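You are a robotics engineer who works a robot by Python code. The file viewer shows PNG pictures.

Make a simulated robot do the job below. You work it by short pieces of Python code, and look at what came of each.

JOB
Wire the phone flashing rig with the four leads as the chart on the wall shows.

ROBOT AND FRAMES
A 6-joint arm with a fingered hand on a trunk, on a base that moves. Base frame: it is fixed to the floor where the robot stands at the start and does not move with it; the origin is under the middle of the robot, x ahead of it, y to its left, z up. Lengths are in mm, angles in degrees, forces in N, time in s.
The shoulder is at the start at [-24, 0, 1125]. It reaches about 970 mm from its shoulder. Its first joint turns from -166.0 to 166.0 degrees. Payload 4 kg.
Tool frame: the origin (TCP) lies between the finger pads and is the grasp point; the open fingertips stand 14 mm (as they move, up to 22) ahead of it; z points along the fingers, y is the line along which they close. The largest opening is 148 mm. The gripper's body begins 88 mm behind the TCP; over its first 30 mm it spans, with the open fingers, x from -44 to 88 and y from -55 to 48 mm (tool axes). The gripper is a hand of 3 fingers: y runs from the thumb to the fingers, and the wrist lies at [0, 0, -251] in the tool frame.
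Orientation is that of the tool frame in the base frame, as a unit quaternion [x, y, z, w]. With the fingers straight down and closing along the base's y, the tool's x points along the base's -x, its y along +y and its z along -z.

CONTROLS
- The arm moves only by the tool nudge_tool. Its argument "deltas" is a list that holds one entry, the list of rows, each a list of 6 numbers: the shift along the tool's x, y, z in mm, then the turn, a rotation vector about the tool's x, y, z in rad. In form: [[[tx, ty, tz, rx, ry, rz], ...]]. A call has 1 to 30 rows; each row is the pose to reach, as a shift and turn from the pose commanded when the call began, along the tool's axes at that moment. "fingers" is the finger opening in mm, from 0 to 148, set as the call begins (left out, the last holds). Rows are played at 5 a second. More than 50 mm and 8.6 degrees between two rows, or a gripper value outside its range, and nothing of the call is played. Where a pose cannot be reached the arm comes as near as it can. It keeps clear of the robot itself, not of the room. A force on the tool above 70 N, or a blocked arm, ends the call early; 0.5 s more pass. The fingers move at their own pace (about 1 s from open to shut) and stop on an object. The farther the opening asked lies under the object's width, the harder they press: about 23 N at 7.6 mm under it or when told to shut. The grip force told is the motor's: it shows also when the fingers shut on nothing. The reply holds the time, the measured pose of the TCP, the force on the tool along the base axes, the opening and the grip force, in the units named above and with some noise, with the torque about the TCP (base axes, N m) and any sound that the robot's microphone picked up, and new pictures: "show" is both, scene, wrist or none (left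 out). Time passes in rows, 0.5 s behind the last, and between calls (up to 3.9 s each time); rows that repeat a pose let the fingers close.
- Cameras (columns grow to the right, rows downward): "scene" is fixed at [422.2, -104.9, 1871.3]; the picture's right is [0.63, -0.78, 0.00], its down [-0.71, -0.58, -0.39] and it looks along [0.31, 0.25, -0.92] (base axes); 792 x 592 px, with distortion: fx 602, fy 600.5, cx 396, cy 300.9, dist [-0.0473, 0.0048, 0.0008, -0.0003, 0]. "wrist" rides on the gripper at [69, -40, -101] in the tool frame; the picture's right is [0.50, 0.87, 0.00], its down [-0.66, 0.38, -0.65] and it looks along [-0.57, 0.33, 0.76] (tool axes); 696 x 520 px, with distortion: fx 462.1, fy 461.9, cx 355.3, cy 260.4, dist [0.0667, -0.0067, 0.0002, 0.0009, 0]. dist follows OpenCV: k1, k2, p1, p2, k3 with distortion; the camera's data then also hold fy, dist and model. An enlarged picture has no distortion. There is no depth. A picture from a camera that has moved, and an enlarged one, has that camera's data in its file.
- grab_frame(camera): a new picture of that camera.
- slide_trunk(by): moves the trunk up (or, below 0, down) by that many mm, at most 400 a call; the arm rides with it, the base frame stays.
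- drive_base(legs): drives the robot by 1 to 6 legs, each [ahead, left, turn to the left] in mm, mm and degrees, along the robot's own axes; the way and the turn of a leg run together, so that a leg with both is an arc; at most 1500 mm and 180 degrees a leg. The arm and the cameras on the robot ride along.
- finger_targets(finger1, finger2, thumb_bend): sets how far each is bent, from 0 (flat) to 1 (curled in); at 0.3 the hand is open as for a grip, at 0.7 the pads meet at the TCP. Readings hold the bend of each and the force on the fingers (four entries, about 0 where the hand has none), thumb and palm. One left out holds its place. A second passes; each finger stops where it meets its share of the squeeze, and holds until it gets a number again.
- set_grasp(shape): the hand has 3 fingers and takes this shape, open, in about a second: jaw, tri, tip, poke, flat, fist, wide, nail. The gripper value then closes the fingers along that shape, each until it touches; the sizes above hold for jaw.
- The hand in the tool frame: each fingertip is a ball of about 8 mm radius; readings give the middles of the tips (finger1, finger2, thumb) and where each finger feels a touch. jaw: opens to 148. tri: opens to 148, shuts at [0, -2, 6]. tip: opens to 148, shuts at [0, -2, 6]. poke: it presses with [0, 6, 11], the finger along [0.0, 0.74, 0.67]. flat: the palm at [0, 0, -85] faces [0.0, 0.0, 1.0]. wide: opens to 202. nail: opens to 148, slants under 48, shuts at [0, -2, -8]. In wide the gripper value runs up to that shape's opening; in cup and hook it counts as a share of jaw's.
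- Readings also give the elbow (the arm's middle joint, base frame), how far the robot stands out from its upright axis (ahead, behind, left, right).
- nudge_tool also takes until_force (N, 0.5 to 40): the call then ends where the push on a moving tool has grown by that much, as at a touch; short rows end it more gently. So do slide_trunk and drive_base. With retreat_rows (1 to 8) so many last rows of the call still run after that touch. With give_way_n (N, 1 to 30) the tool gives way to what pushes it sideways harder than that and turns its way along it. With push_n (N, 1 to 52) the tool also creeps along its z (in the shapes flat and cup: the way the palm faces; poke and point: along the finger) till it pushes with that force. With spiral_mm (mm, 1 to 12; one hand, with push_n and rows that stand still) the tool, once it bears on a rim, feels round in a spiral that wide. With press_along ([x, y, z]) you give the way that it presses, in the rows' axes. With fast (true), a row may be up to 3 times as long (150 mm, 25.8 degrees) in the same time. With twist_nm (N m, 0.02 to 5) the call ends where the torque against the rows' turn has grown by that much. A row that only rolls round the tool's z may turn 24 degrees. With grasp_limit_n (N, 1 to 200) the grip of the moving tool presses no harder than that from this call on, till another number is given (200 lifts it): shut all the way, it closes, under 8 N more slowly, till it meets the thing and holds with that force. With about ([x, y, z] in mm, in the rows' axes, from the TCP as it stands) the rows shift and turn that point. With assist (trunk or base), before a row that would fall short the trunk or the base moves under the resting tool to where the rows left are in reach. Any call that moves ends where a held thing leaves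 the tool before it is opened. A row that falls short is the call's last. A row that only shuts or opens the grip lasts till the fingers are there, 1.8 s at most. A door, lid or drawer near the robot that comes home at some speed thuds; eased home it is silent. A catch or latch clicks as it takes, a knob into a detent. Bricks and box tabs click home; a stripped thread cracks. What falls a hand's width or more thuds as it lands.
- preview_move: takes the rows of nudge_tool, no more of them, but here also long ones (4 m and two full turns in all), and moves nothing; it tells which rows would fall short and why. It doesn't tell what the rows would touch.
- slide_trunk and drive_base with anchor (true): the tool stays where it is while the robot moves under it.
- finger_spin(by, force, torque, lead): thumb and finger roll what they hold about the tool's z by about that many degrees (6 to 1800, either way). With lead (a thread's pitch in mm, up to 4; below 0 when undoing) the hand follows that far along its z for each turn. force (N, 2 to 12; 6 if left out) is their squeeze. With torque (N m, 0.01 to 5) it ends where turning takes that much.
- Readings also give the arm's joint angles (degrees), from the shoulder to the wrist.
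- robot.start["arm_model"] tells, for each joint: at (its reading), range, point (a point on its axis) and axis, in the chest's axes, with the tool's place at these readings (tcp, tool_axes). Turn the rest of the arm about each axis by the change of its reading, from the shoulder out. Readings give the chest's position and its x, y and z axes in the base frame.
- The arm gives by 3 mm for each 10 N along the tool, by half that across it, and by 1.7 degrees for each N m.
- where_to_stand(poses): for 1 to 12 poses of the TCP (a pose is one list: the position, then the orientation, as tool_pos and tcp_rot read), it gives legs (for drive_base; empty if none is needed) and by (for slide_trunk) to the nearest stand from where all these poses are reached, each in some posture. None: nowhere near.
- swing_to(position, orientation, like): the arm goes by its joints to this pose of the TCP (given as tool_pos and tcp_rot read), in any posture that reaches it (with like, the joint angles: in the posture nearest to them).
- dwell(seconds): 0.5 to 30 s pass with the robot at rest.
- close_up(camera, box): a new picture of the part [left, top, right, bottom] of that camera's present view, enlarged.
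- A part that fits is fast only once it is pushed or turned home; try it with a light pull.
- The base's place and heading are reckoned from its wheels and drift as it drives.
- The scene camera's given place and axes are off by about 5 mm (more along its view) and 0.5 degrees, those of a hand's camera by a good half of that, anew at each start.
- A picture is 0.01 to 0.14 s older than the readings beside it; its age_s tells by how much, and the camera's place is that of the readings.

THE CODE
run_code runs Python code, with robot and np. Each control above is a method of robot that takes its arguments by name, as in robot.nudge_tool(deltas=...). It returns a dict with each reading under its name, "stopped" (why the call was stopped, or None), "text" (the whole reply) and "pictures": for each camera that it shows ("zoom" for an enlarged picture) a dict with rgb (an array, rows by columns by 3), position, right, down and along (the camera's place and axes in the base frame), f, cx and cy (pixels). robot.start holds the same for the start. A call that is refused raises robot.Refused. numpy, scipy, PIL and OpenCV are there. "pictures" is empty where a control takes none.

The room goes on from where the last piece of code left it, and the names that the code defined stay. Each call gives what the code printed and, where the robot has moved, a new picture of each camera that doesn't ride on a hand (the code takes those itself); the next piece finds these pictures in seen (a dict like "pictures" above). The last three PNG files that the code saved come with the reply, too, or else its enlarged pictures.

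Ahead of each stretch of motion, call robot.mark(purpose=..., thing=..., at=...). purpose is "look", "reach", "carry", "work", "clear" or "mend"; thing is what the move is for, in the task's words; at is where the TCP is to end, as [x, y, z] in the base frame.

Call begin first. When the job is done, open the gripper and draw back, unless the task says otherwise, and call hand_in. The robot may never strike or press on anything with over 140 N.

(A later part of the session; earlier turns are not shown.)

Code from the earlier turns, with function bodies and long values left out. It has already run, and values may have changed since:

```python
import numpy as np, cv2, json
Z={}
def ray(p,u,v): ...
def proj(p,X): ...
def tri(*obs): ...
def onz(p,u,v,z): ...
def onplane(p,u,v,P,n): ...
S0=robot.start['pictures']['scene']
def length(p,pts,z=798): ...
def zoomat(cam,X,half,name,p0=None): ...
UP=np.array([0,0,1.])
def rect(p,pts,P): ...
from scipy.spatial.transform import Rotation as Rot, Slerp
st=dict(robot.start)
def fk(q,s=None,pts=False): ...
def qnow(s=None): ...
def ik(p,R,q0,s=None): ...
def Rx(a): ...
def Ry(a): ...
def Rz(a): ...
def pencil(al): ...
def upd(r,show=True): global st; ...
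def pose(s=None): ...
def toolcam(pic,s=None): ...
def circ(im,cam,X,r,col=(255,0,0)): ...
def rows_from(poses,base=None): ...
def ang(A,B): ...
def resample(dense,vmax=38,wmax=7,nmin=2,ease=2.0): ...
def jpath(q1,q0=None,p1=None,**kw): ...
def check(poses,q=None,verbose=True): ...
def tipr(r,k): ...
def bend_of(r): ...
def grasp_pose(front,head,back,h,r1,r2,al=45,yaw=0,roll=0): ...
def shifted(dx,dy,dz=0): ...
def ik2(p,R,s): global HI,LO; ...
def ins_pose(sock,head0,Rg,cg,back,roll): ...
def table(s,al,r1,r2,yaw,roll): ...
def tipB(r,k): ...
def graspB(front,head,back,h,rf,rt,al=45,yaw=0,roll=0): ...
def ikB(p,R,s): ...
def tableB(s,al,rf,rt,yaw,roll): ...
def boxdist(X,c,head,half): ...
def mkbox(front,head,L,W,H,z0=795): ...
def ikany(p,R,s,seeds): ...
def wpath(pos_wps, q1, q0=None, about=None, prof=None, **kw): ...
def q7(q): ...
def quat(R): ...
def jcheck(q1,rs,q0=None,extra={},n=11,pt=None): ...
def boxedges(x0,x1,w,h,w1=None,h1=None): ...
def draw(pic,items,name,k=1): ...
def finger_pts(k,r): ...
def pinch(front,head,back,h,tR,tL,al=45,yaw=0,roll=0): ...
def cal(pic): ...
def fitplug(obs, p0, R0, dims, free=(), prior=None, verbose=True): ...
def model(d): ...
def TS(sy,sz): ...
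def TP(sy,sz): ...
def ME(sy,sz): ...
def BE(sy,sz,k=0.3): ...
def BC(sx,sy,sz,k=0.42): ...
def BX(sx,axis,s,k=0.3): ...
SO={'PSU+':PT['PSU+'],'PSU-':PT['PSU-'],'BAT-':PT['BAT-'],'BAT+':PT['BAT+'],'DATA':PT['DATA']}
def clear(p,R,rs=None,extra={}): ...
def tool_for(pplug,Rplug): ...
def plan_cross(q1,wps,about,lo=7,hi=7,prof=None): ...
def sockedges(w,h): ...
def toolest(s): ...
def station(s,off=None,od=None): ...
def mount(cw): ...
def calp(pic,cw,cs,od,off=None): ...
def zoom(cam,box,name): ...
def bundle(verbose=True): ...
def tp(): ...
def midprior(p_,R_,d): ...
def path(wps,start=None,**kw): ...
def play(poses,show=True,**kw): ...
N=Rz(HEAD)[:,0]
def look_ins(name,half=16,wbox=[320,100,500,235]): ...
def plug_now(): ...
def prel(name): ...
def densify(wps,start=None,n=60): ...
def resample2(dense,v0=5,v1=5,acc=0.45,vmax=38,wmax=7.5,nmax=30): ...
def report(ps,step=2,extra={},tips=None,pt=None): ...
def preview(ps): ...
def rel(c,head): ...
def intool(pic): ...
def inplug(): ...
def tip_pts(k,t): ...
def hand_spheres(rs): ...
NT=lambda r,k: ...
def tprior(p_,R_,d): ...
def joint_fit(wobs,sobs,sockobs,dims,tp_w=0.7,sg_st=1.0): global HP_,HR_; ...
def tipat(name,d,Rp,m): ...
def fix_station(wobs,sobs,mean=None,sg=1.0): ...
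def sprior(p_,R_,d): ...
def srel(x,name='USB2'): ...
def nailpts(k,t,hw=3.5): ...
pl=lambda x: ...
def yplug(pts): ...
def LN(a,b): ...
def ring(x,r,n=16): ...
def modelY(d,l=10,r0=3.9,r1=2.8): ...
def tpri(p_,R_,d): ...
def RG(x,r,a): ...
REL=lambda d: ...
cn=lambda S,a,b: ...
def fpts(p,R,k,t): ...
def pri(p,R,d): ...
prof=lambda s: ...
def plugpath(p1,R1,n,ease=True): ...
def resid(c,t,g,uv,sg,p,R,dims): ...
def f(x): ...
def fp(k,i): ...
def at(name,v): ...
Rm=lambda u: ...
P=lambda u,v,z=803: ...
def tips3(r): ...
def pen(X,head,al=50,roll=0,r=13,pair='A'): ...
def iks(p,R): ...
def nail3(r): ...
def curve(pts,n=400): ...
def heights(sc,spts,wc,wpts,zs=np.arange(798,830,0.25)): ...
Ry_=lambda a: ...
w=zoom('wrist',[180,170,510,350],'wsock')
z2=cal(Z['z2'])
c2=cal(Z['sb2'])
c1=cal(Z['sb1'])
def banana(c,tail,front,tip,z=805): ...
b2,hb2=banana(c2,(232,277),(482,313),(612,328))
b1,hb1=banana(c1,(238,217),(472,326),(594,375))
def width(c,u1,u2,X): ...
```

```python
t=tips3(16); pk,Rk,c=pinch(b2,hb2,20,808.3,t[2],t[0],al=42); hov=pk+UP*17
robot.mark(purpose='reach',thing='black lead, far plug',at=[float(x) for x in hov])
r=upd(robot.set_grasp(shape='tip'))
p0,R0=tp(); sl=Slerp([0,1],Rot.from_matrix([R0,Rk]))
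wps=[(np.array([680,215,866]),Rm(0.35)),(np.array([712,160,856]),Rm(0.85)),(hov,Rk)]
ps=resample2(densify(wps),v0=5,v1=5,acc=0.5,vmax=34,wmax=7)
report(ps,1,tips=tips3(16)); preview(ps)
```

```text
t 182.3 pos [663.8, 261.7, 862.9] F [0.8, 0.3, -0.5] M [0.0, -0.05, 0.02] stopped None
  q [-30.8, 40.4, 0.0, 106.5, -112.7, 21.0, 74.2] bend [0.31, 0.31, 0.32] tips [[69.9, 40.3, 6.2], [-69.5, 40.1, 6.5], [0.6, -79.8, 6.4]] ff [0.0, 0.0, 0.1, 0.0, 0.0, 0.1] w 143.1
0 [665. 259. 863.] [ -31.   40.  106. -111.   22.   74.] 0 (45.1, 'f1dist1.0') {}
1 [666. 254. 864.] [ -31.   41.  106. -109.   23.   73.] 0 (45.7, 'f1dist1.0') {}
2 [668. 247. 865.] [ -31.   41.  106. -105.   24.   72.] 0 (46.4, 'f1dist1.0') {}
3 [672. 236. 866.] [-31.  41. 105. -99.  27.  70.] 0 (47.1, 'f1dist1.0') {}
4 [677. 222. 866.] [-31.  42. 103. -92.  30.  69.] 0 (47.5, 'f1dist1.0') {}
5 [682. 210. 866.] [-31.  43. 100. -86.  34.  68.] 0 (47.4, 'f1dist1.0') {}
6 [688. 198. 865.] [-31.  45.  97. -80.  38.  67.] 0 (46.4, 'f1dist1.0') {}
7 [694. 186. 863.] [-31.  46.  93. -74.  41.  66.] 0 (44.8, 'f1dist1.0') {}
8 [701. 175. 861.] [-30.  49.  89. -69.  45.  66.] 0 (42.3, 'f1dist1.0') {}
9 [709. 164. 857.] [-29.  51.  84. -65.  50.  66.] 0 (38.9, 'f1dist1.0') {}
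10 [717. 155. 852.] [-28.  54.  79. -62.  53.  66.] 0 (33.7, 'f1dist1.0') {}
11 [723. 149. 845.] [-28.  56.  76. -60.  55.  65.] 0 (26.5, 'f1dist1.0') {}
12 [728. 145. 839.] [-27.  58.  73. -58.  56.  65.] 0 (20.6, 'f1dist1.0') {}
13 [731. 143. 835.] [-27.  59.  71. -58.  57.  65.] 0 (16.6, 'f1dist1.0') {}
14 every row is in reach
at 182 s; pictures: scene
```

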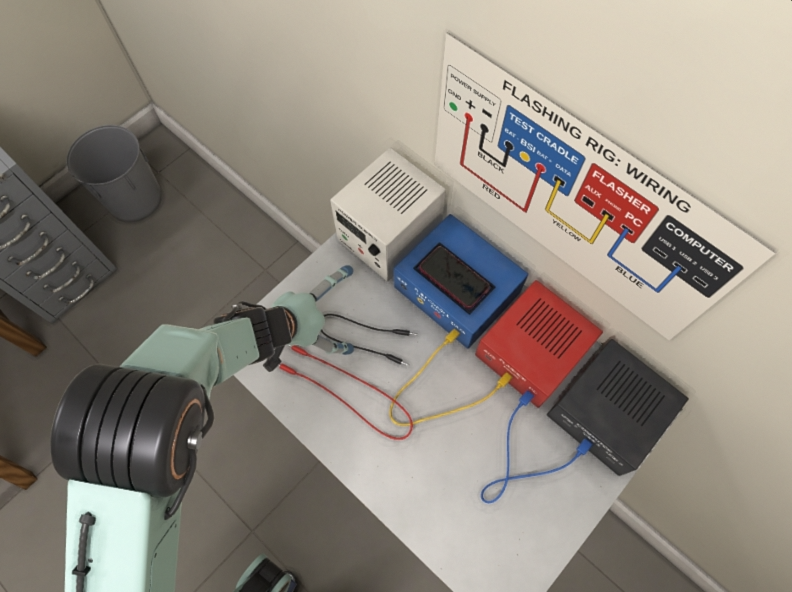

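```python
r=play(ps,fingers=16)
w=zoom('wrist',[265,50,455,192],'wy')
def modelB(R=4.9,L=31.7,c=23.4,m=16.1,rp=2,rt=2.9):
    E=ring(0,R)+ring(-c,R)+ring(-L,rt)+ring(m-2,rp,8)+[(np.array([-L,0,0]),np.array([m,0,0]))]
    return E
MB=modelB(); draw(cal(w),[(MB,b2,Rz(hb2))],'o.png'); print(rel(b2,hb2))
```

```text
t 185.6 pos [732.6, 143.7, 834.4] F [0.7, -0.2, 0.0] M [0.02, 0.0, 0.01] stopped None
  q [-27.1, 58.8, 0.0, 70.9, -57.8, 57.2, 65.1] bend [0.66, 0.66, 0.66] tips [[14.7, 7.9, 5.9], [-14.2, 8.0, 5.5], [0.3, -16.7, 6.5]] ff [0.1, 0.1, 0.0, 0.1, 0.0, 0.0] w 16.4
   {"joints allow a turn about the tool's z of": [100.0, -230.0]}
[[-20.2, 15.7, 19.5], [-1.8, 1.3, 36.6], [-19.6, -12.8, 19.1]]
at 186 s; pictures: scene, wy.png, o.png
```

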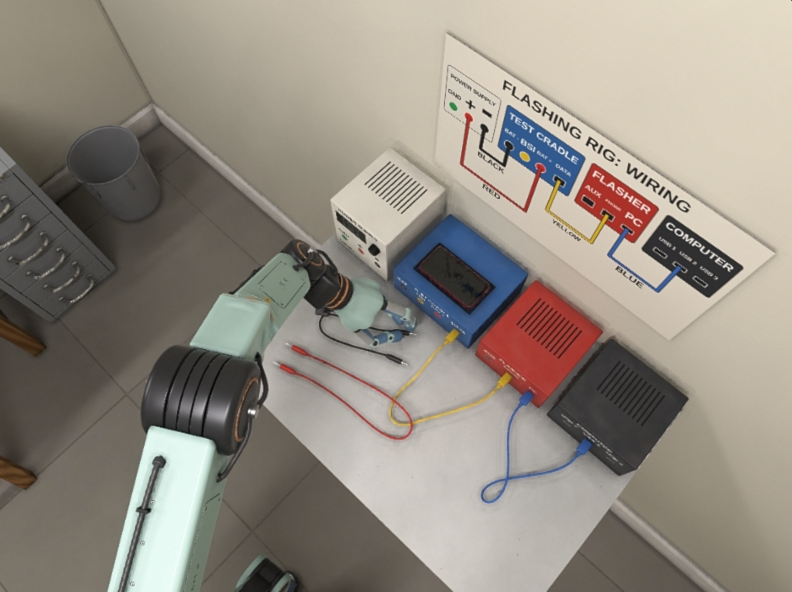

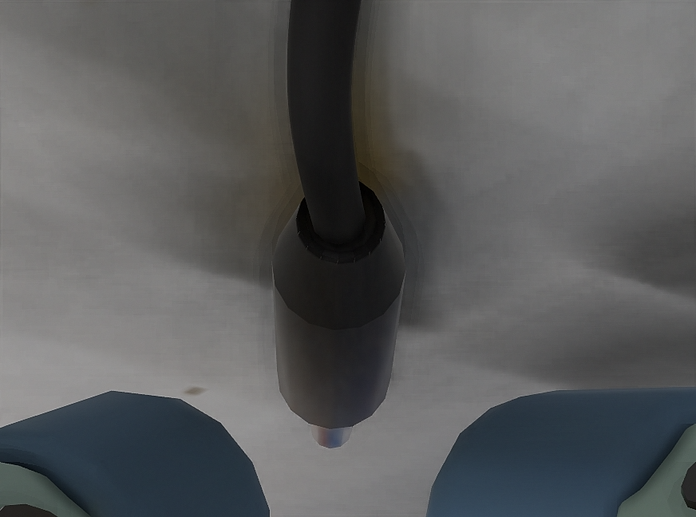

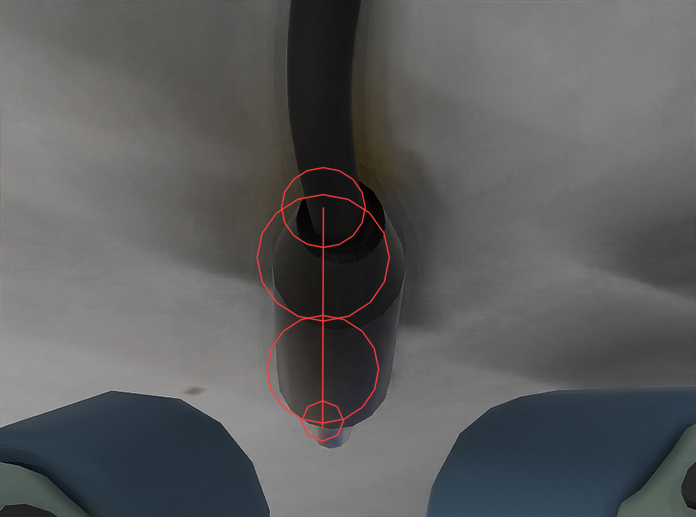

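```python
p0,R0=tp(); lat=Rz(hb2)@np.array([0,-0.3,0])
robot.mark(purpose='reach',thing='black lead, far plug',at=[float(x) for x in p0-UP*17])
r=play([(p0-UP*h+lat,R0) for h in(5,10,13.5,15.5,16.7,17.7,18.5)],until_force=2.5)
print(rel(b2,hb2))
w=zoom('wrist',[265,135,455,277],'wi'); draw(cal(w),[(MB,b2,Rz(hb2))],'o.png')
```

```text
t 187.3 pos [732.1, 143.1, 820.5] F [0.4, -0.3, 1.1] M [-0.02, -0.03, 0.0] stopped stopped in row 6: the force on the tool changed by as much as was asked; the commanded pose now lies on the row's line, as far along as the tool got
  q [-26.9, 60.4, 0.0, 70.5, -58.6, 56.5, 66.2] bend [0.66, 0.66, 0.66] tips [[14.7, 7.9, 5.9], [-14.2, 8.0, 5.5], [-0.1, -15.2, 5.9]] ff [0.0, 0.0, 0.0, 0.1, 0.6, 0.0] w 16.5
   {'touch': [None, None, [4.6, -17.7, 14.8]], "joints allow a turn about the tool's z of": [100.0, -230.0], 'stopped in row 6': "the force on the tool changed by as much as was asked; the commanded pose now lies on the row's line, as far along as the tool got"}
[[-19.7, 14.8, 5.3], [-1.4, 0.4, 22.4], [-18.7, -12.6, 6.1]]
at 187 s; pictures: scene, wi.png, o.png
```

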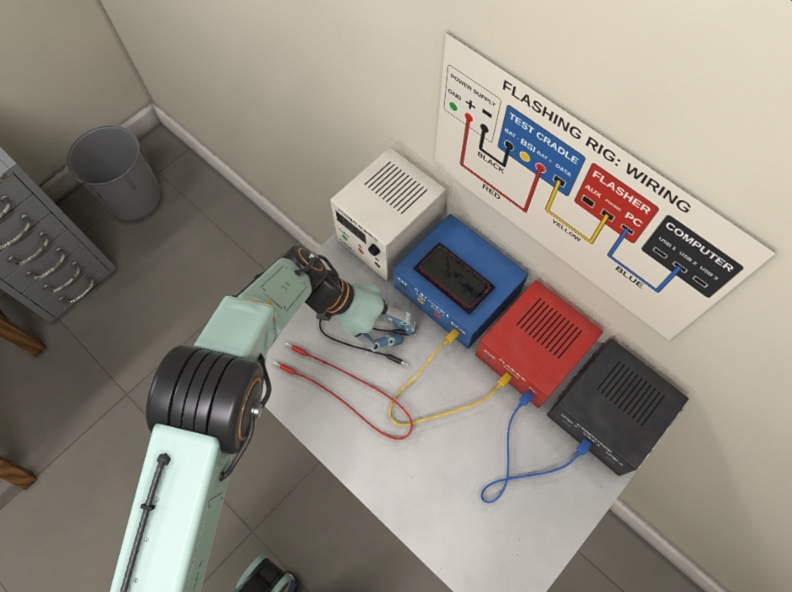

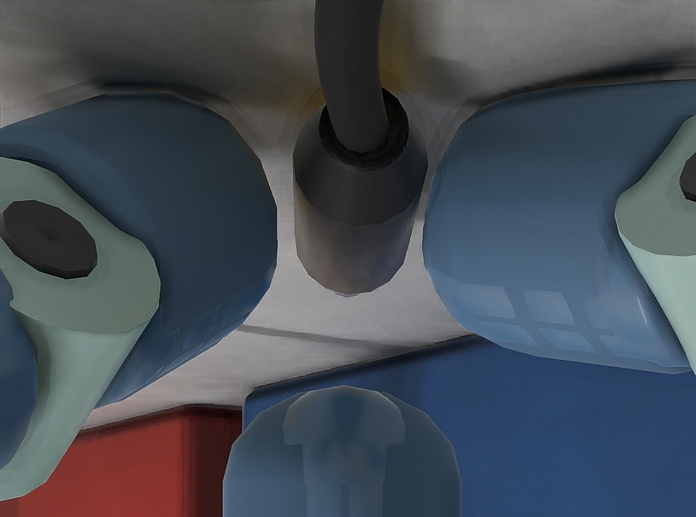

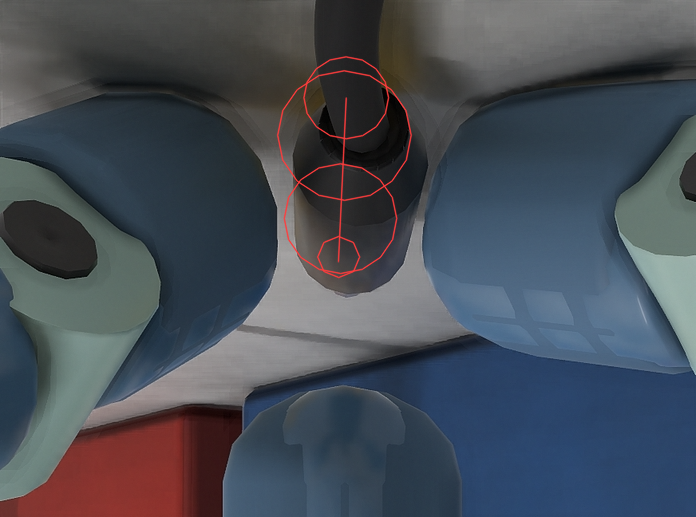

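```python
wt=intool(Z['wi']); print([proj(wt,t).round(0) for t in st['fingertips']])
p0,R0=tp(); dn=[float(x) for x in R0.T@(-UP)]
robot.mark(purpose='reach',thing='black lead, far plug',at=[float(x) for x in p0])
r=play([(p0,R0)]*4,fingers=2,grasp_limit_n=12,push_n=3,press_along=dn)
print(rel(b2,hb2)); p,R=tp(); print([(Rz(-hb2)@(p+R@np.array(x)-b2)).round(1).tolist() for x in st.get('touch',[]) if x])
w=zoom('wrist',[265,135,455,277],'wi')
s=zoomat('scene',b2,16,'si',cal(S0))
```

```text
[array([532., 217.]), array([339., 471.]), array([168., 231.])]
t 189.4 pos [731.8, 143.6, 818.5] F [0.4, 0.7, 3.2] M [-0.01, -0.01, 0.02] stopped None
  q [-27.0, 60.6, 0.0, 70.4, -58.7, 56.4, 66.3] bend [0.69, 0.71, 0.68] tips [[8.3, 5.9, 5.9], [-4.0, 1.9, 5.2], [0.3, -10.4, 5.5]] ff [5.8, 0.0, 0.0, 0.0, 5.2, 0.0] w 4.9
   {'mean force': [-0.31, 0.04, 2.71], 'touch': [[5.7, 1.7, 6.5], None, [1.2, -6.3, 6.9]], "joints allow a turn about the tool's z of": [100.0, -230.0]}
[[-17.2, 10.0, 6.5], [-11.2, 0.4, 12.8], [-18.3, -8.1, 6.0]]
[[-16.6, 5.1, 6.2], [-16.4, -4.1, 5.8]]
at 189 s; pictures: scene, wi.png, si.png
```

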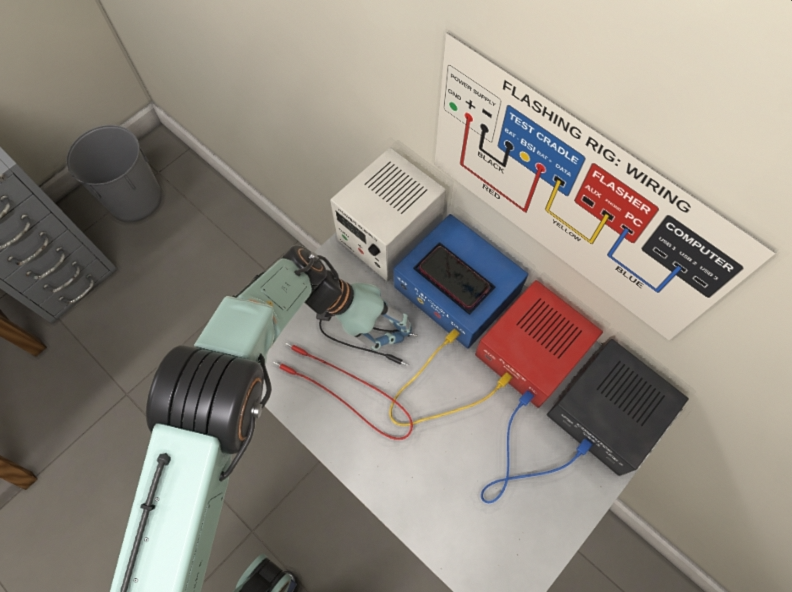

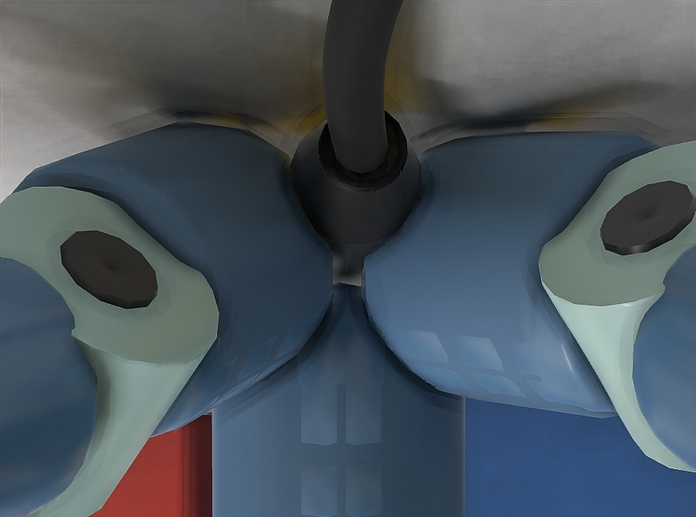

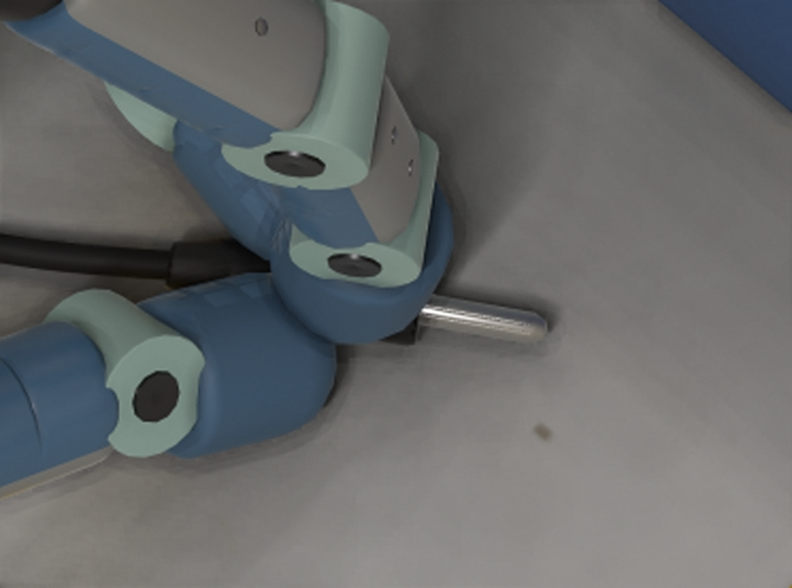

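```python
p0,R0=tp()
t=nail3(16); pk,Rk,c=pinch(b2,hb2,24,809.8,t[2],t[0],al=35)
up1=p0+np.array([-7,6,40]); print(clear(up1,Rk,tips3(81)))
robot.mark(purpose='mend',thing='black lead, far plug: change to the nail pinch',at=[float(x) for x in up1])
sl=Slerp([0,1],Rot.from_matrix([R0,Rk]))
r=play([(p0+UP*1,R0),(p0+UP*5,R0),(p0+np.array([-1,1,16]),Rm(.3)),(p0+np.array([-4,4,30]),Rm(.7)),(up1,Rk)],fingers=24)
r=upd(robot.set_grasp(shape='nail'))
s=zoomat('scene',b2,16,'si',cal(S0))
w=zoom('wrist',[265,0,455,142],'wy'); draw(cal(w),[(MB,b2,Rz(hb2))],'o.png')
```

```text
{'table': [(21.7, 'f1dist1.0'), (21.7, 'thdist1.0'), (33.6, 'f1mid1.0'), (33.6, 'thmid1.0')], 'psu': (17.3, 'f1mid1.0'), 'cradle': (17.8, 'f1dist1.0'), 'knob': (22.1, 'f1prox1.0')}
t 191.4 pos [725.7, 148.3, 856.3] F [-0.4, -0.3, 0.1] M [-0.01, -0.03, -0.01] stopped None
  q [-25.8, 53.9, 0.0, 73.3, -49.3, 54.2, 57.8] bend [0.63, 0.64, 0.64] tips [[17.3, 9.5, 5.6], [-17.7, 9.9, 6.5], [-0.1, -19.9, 6.7]] ff [0.0, 0.0, 0.1, 0.1, 0.1, 0.1] w 22.7
   {"joints allow a turn about the tool's z of": [110.0, -230.0]}
t 192.3 pos [726.1, 148.2, 856.4] F [0.4, -0.7, 0.0] M [0.0, 0.0, 0.02] stopped None
  q [-25.7, 54.0, 0.0, 73.2, -49.2, 54.3, 57.7] bend [0.31, 0.31, 0.32] tips [[68.7, 40.3, 6.2], [-69.3, 39.9, 5.8], [0.0, -80.3, 7.3]] ff [0.0, 0.1, 0.0, 0.0, 0.0, 0.0] w 138.3
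at 192 s; pictures: scene, si.png, wy.png, o.png
```

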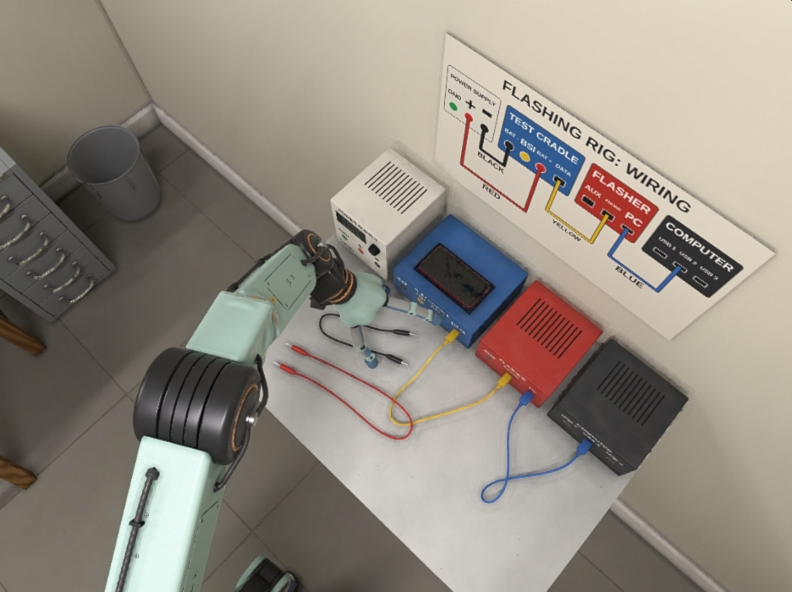

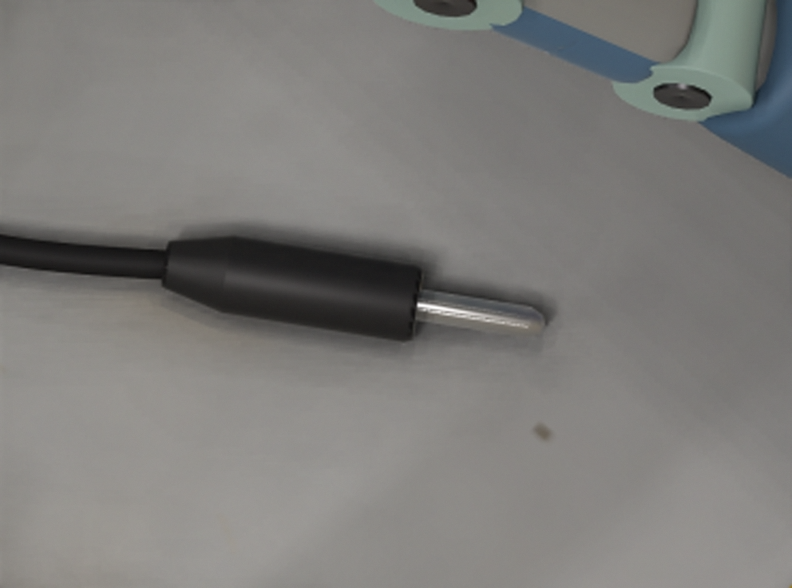

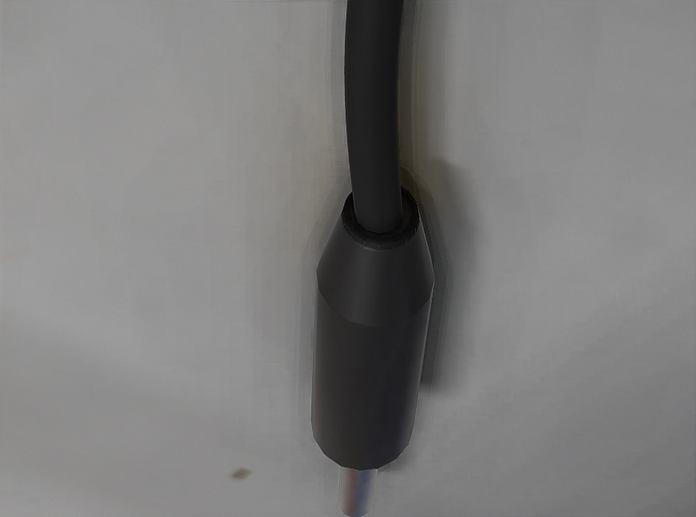

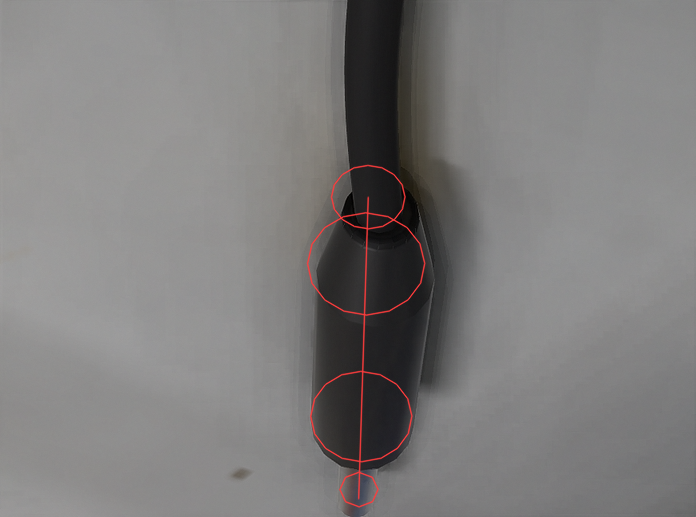

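```python
c=cal(Z['si']); b2,hb2=banana(c,(167,263),(416,304),(546,322))
pk,Rk,c=pinch(b2,hb2,23.5,809.5,t[2],t[0],al=35); pk=pk+Rz(hb2)@np.array([0,0.6,0])
p0,R0=tp(); d=pk-p0; print(d)
robot.mark(purpose='reach',thing='black lead, far plug',at=[float(x) for x in pk])
ps=[(p0+np.array([d[0]*a,d[1]*a,d[2]*b]),Rk) for a,b in((.25,.05),(.55,.15),(.85,.3),(1,.5),(1,.68),(1,.82),(1,.9),(1,.95),(1,.98),(1,1),(1,1.02))]
r=play(ps,fingers=17,until_force=2.5)
print(rel(b2,hb2)); p,R=tp(); print([(Rz(-hb2)@(p+R@np.array(x)-b2)).round(1).tolist() for x in st.get('touch',[]) if x])
w=zoom('wrist',[265,160,455,302],'wi'); draw(cal(w),[(MB,b2,Rz(hb2))],'o.png')
```

```text
tail [724.6 154.5 805. ] front [739.9 127.  805. ] tip [748.2 112.9 805. ] L 31.5 pin 16.3 head -60.5
[  8.8 -10.2 -49.1]
t 194.4 pos [734.0, 137.9, 836.4] F [-0.7, 0.8, 0.1] M [0.0, 0.01, -0.01] stopped stopped in row 5: the force on the tool changed by as much as was asked; the commanded pose now lies on the row's line, as far along as the tool got
  q [-24.6, 56.9, 0.0, 70.6, -49.4, 53.9, 58.0] bend [0.69, 0.69, 0.48] tips [[17.3, 10.7, -7.7], [-17.6, 9.9, -7.7], [0.5, -28.4, -8.0]] ff [0.1, 0.1, 0.0, 0.0, 0.0, 0.0] w 38.6
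   {"joints allow a turn about the tool's z of": [110.0, -230.0], 'stopped in row 5': "the force on the tool changed by as much as was asked; the commanded pose now lies on the row's line, as far along as the tool got"}
[[-25.2, 18.2, 32.4], [-0.7, 0.1, 49.5], [-29.4, -24.1, 29.8]]
[]
at 195 s; pictures: scene, wi.png, o.png
```

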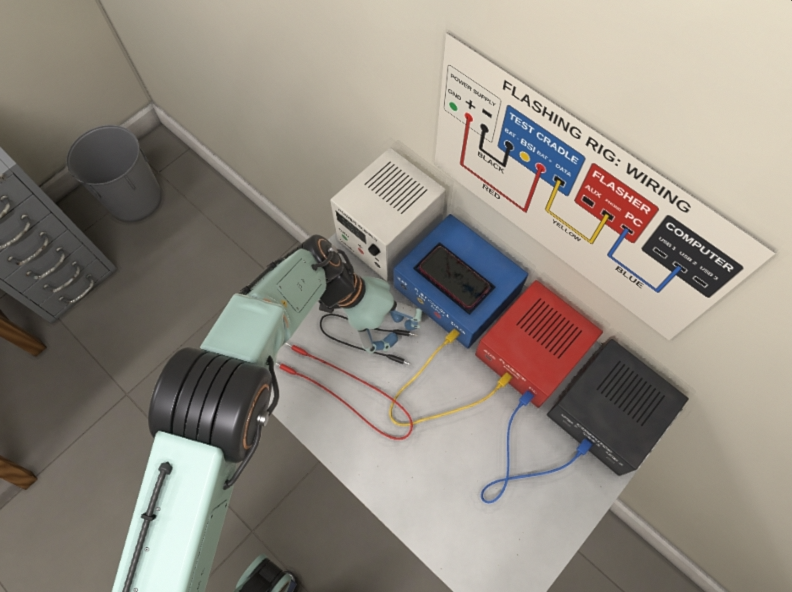

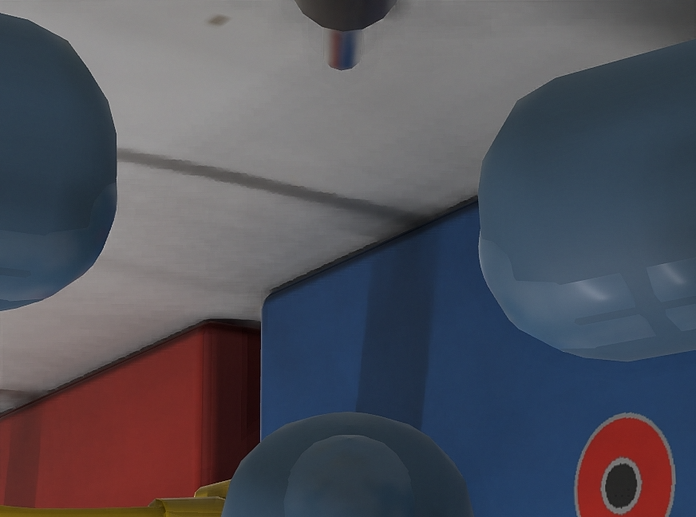

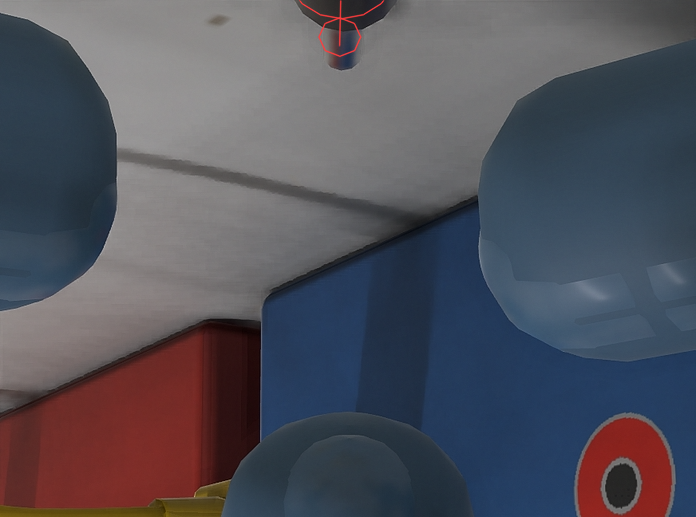

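```python
ps=[(pk+UP*h,Rk) for h in(22,15,9,5,2.5,1,0,-1)]
r=play(ps,fingers=17,until_force=3.2)
print(rel(b2,hb2)); p,R=tp(); print([(Rz(-hb2)@(p+R@np.array(x)-b2)).round(1).tolist() for x in st.get('touch',[]) if x])
w=zoom('wrist',[265,160,455,302],'wi'); draw(cal(w),[(MB,b2,Rz(hb2))],'o.png')
```

```text
t 197.4 pos [734.2, 137.3, 807.5] F [-0.5, 0.2, 0.9] M [0.05, 0.0, -0.02] stopped stopped in row 8: the force on the tool changed by as much as was asked; the commanded pose now lies on the row's line, as far along as the tool got
  q [-24.3, 60.4, 0.0, 68.5, -50.1, 53.2, 58.8] bend [0.71, 0.71, 0.59] tips [[13.5, 9.0, -8.6], [-14.3, 9.5, -7.6], [0.0, -16.1, -7.4]] ff [0.9, 0.0, 0.1, 0.0, 0.1, 0.1] w 16.6
   {'touch': [[37.4, 17.2, -7.4], None, None], "joints allow a turn about the tool's z of": [110.0, -230.0], 'stopped in row 8': "the force on the tool changed by as much as was asked; the commanded pose now lies on the row's line, as far along as the tool got"}
[[-22.6, 14.8, 5.8], [-2.1, 1.4, 19.0], [-22.6, -13.7, 4.5]]
[[-35.6, 33.7, -4.8]]
at 197 s; pictures: scene, wi.png, o.png
```

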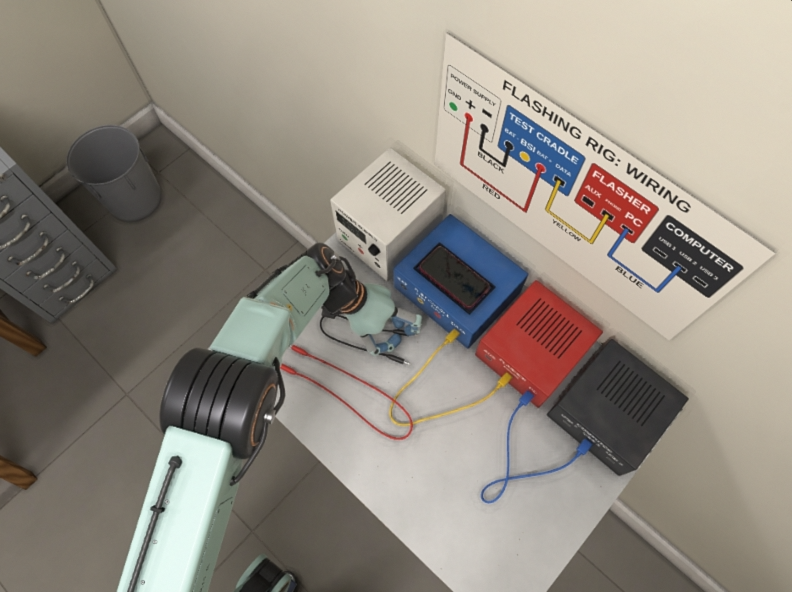

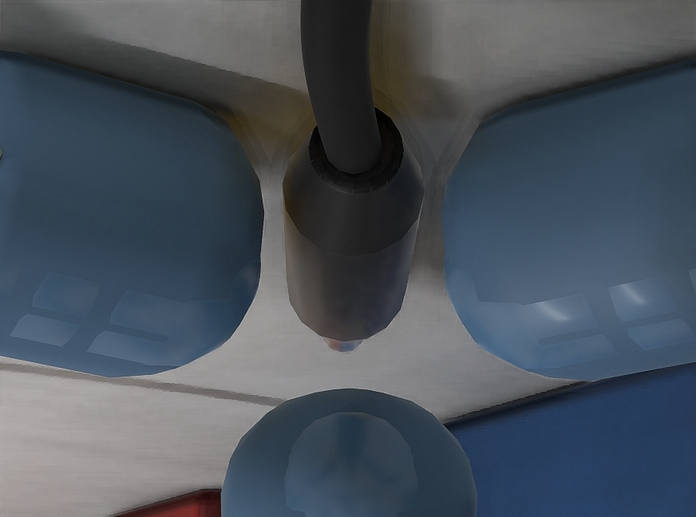

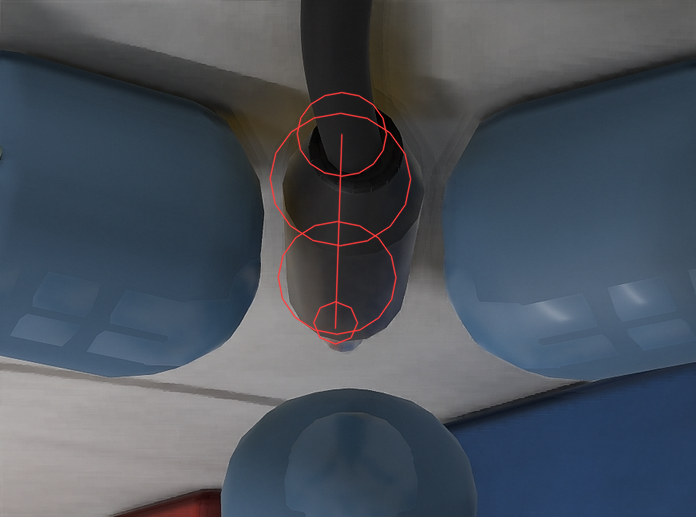

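```python
p0,R0=tp(); dn=[float(x) for x in R0.T@(-UP)]
r=play([(p0,R0)]*4,fingers=2,grasp_limit_n=16,push_n=3,press_along=dn)
print(rel(b2,hb2)); p,R=tp(); print([(Rz(-hb2)@(p+R@np.array(x)-b2)).round(1).tolist() for x in st.get('touch',[]) if x])
w=zoom('wrist',[265,160,455,302],'wi')
s=zoomat('scene',b2,16,'si',cal(S0))
```

```text
t 199.3 pos [733.7, 137.5, 805.8] F [0.4, -0.3, 3.6] M [-0.01, 0.02, -0.01] stopped None
  q [-24.4, 60.6, 0.0, 68.4, -50.1, 53.2, 58.9] bend [0.72, 0.76, 0.62] tips [[8.9, 7.9, -7.3], [-4.1, 2.3, -11.1], [0.3, -11.4, -6.9]] ff [10.4, 8.9, 0.1, 0.0, 11.1, 0.0] w 3.8
   {'mean force': [-0.07, 0.32, 2.29], 'touch': [[7.4, 1.2, -0.5], [-0.5, 0.2, -4.2], [3.7, -7.0, -1.4]], "joints allow a turn about the tool's z of": [110.0, -230.0]}
[[-19.8, 11.3, 5.0], [-15.0, -0.0, 13.0], [-21.3, -9.7, 3.5]]
[[-17.5, 4.7, -1.7], [-14.5, -0.1, 5.0], [-18.8, -4.3, -1.4]]
at 199 s; pictures: scene, wi.png, si.png
```

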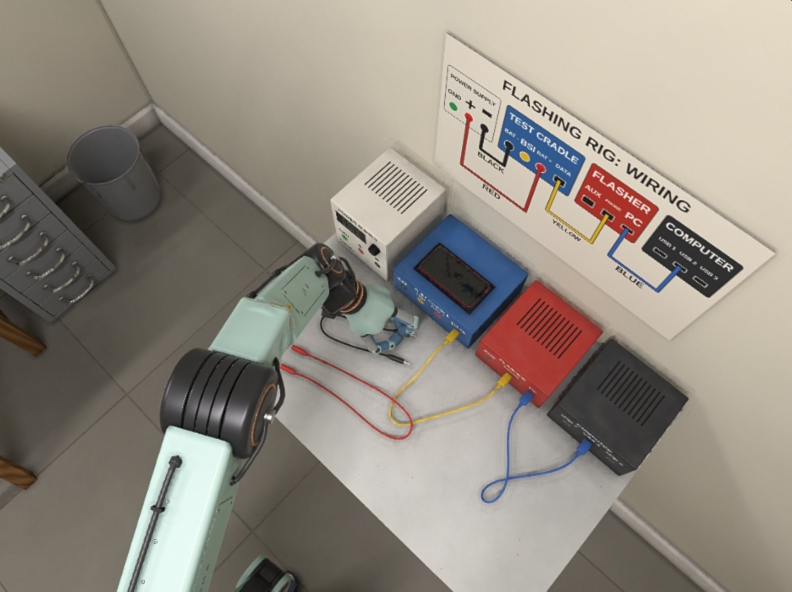

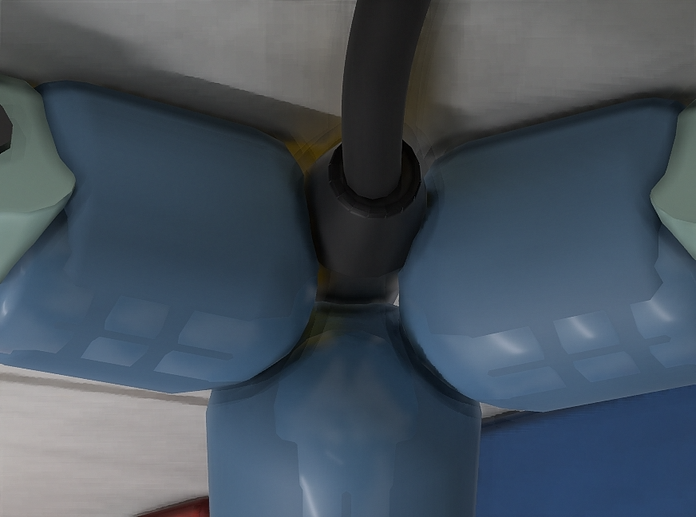

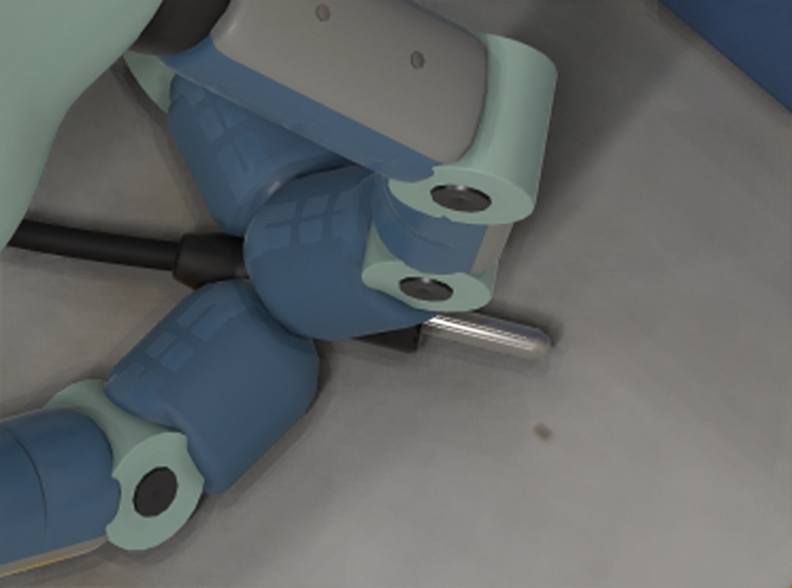

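```python
p0,R0=tp()
robot.mark(purpose='carry',thing='black lead to power supply minus',at=[float(x) for x in SO['PSU-']-N*35])
r=play([(p0+UP*h,R0) for h in(4,11,19,27,35)])
p,R=tp(); print([(Rz(-hb2)@(p+R@np.array(x)-b2)).round(1).tolist() for x in st.get('touch',[]) if x])
w=zoom('wrist',[265,140,455,282],'wi')
s=zoomat('scene',b2+UP*30,16,'si',cal(S0))
```

```text
t 200.7 pos [735.2, 139.0, 841.6] F [-0.2, 0.0, 0.4] M [-0.01, -0.04, -0.01] stopped None
  q [-24.6, 56.7, 0.0, 70.1, -48.9, 54.7, 57.0] bend [0.72, 0.76, 0.62] tips [[9.7, 6.6, -7.5], [-5.4, 1.4, -10.1], [0.3, -11.4, -6.9]] ff [12.6, 9.3, 0.0, 0.0, 14.4, 0.1] w 3.3
   {'touch': [[6.3, 0.8, 0.2], [0.1, -0.5, -4.0], [4.0, -7.4, 0.0]], "joints allow a turn about the tool's z of": [110.0, -230.0]}
[[-17.0, 5.3, 33.6], [-15.5, 1.1, 39.8], [-18.8, -2.9, 32.6]]
at 201 s; pictures: scene, wi.png, si.png
```

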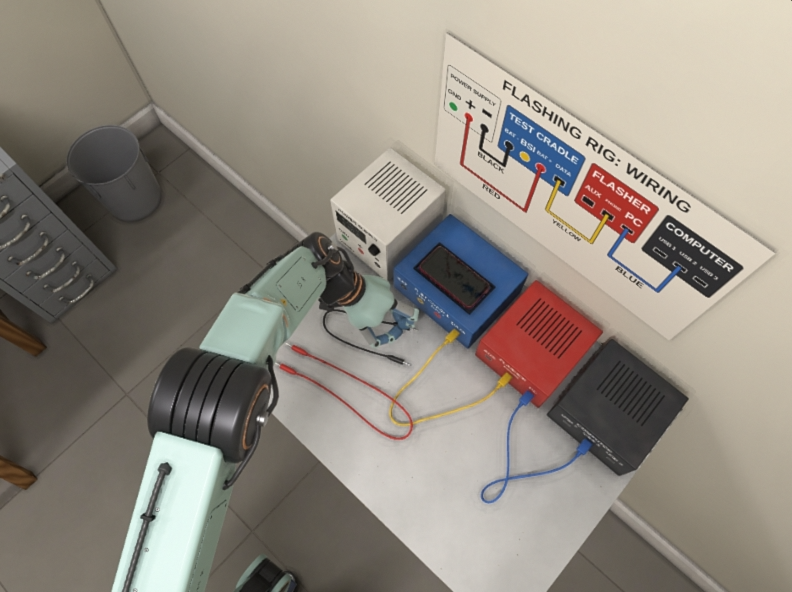

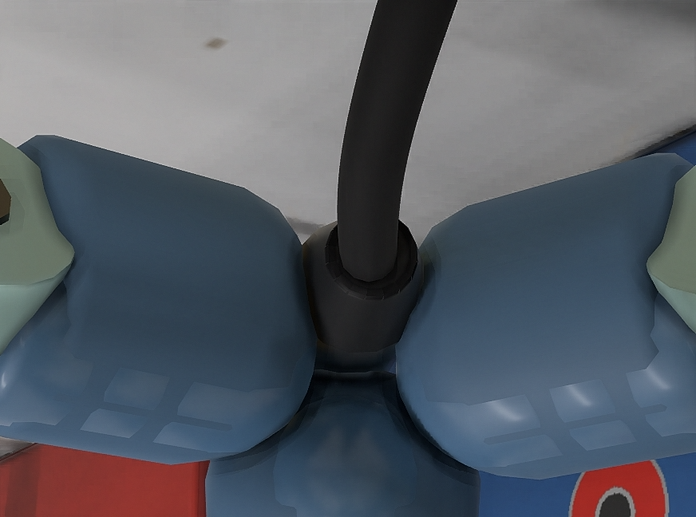

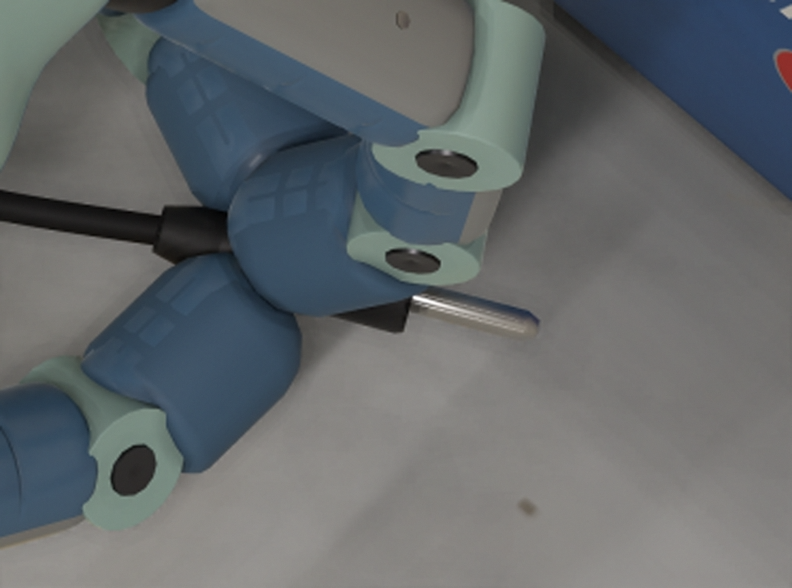

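```python
r=upd(robot.finger_targets(finger2=1.0))
p,R=tp(); print([(Rz(-hb2)@(p+R@np.array(x)-b2)).round(1).tolist() for x in st.get('touch',[]) if x],rel(b2,hb2))
w=zoom('wrist',[265,140,455,282],'wi')
s=zoomat('scene',b2+UP*30,16,'si',cal(S0))
```

```text
t 201.5 pos [735.2, 139.0, 841.1] F [-0.4, 0.1, -0.1] M [-0.03, -0.04, -0.01] stopped None
  q [-24.6, 56.8, 0.0, 70.0, -48.9, 54.7, 57.0] bend [0.72, 0.76, 0.62] tips [[10.6, 6.9, -6.1], [-3.6, 3.3, -8.5], [0.3, -11.4, -6.9]] ff [10.1, 9.2, 0.1, 0.0, 12.3, 0.1] w 6.4
   {'mean force': [-0.03, -0.25, 0.11], 'touch': [[9.0, 0.8, -0.1], [1.3, 0.6, -3.3], [5.0, -7.0, 0.1]]}
[[-19.0, 6.8, 32.0], [-15.5, 2.8, 38.4], [-19.3, -2.0, 31.6]] [[-21.1, 12.9, 37.8], [-13.9, 2.7, 45.8], [-21.7, -8.1, 38.5]]
at 202 s; pictures: scene, wi.png, si.png
```

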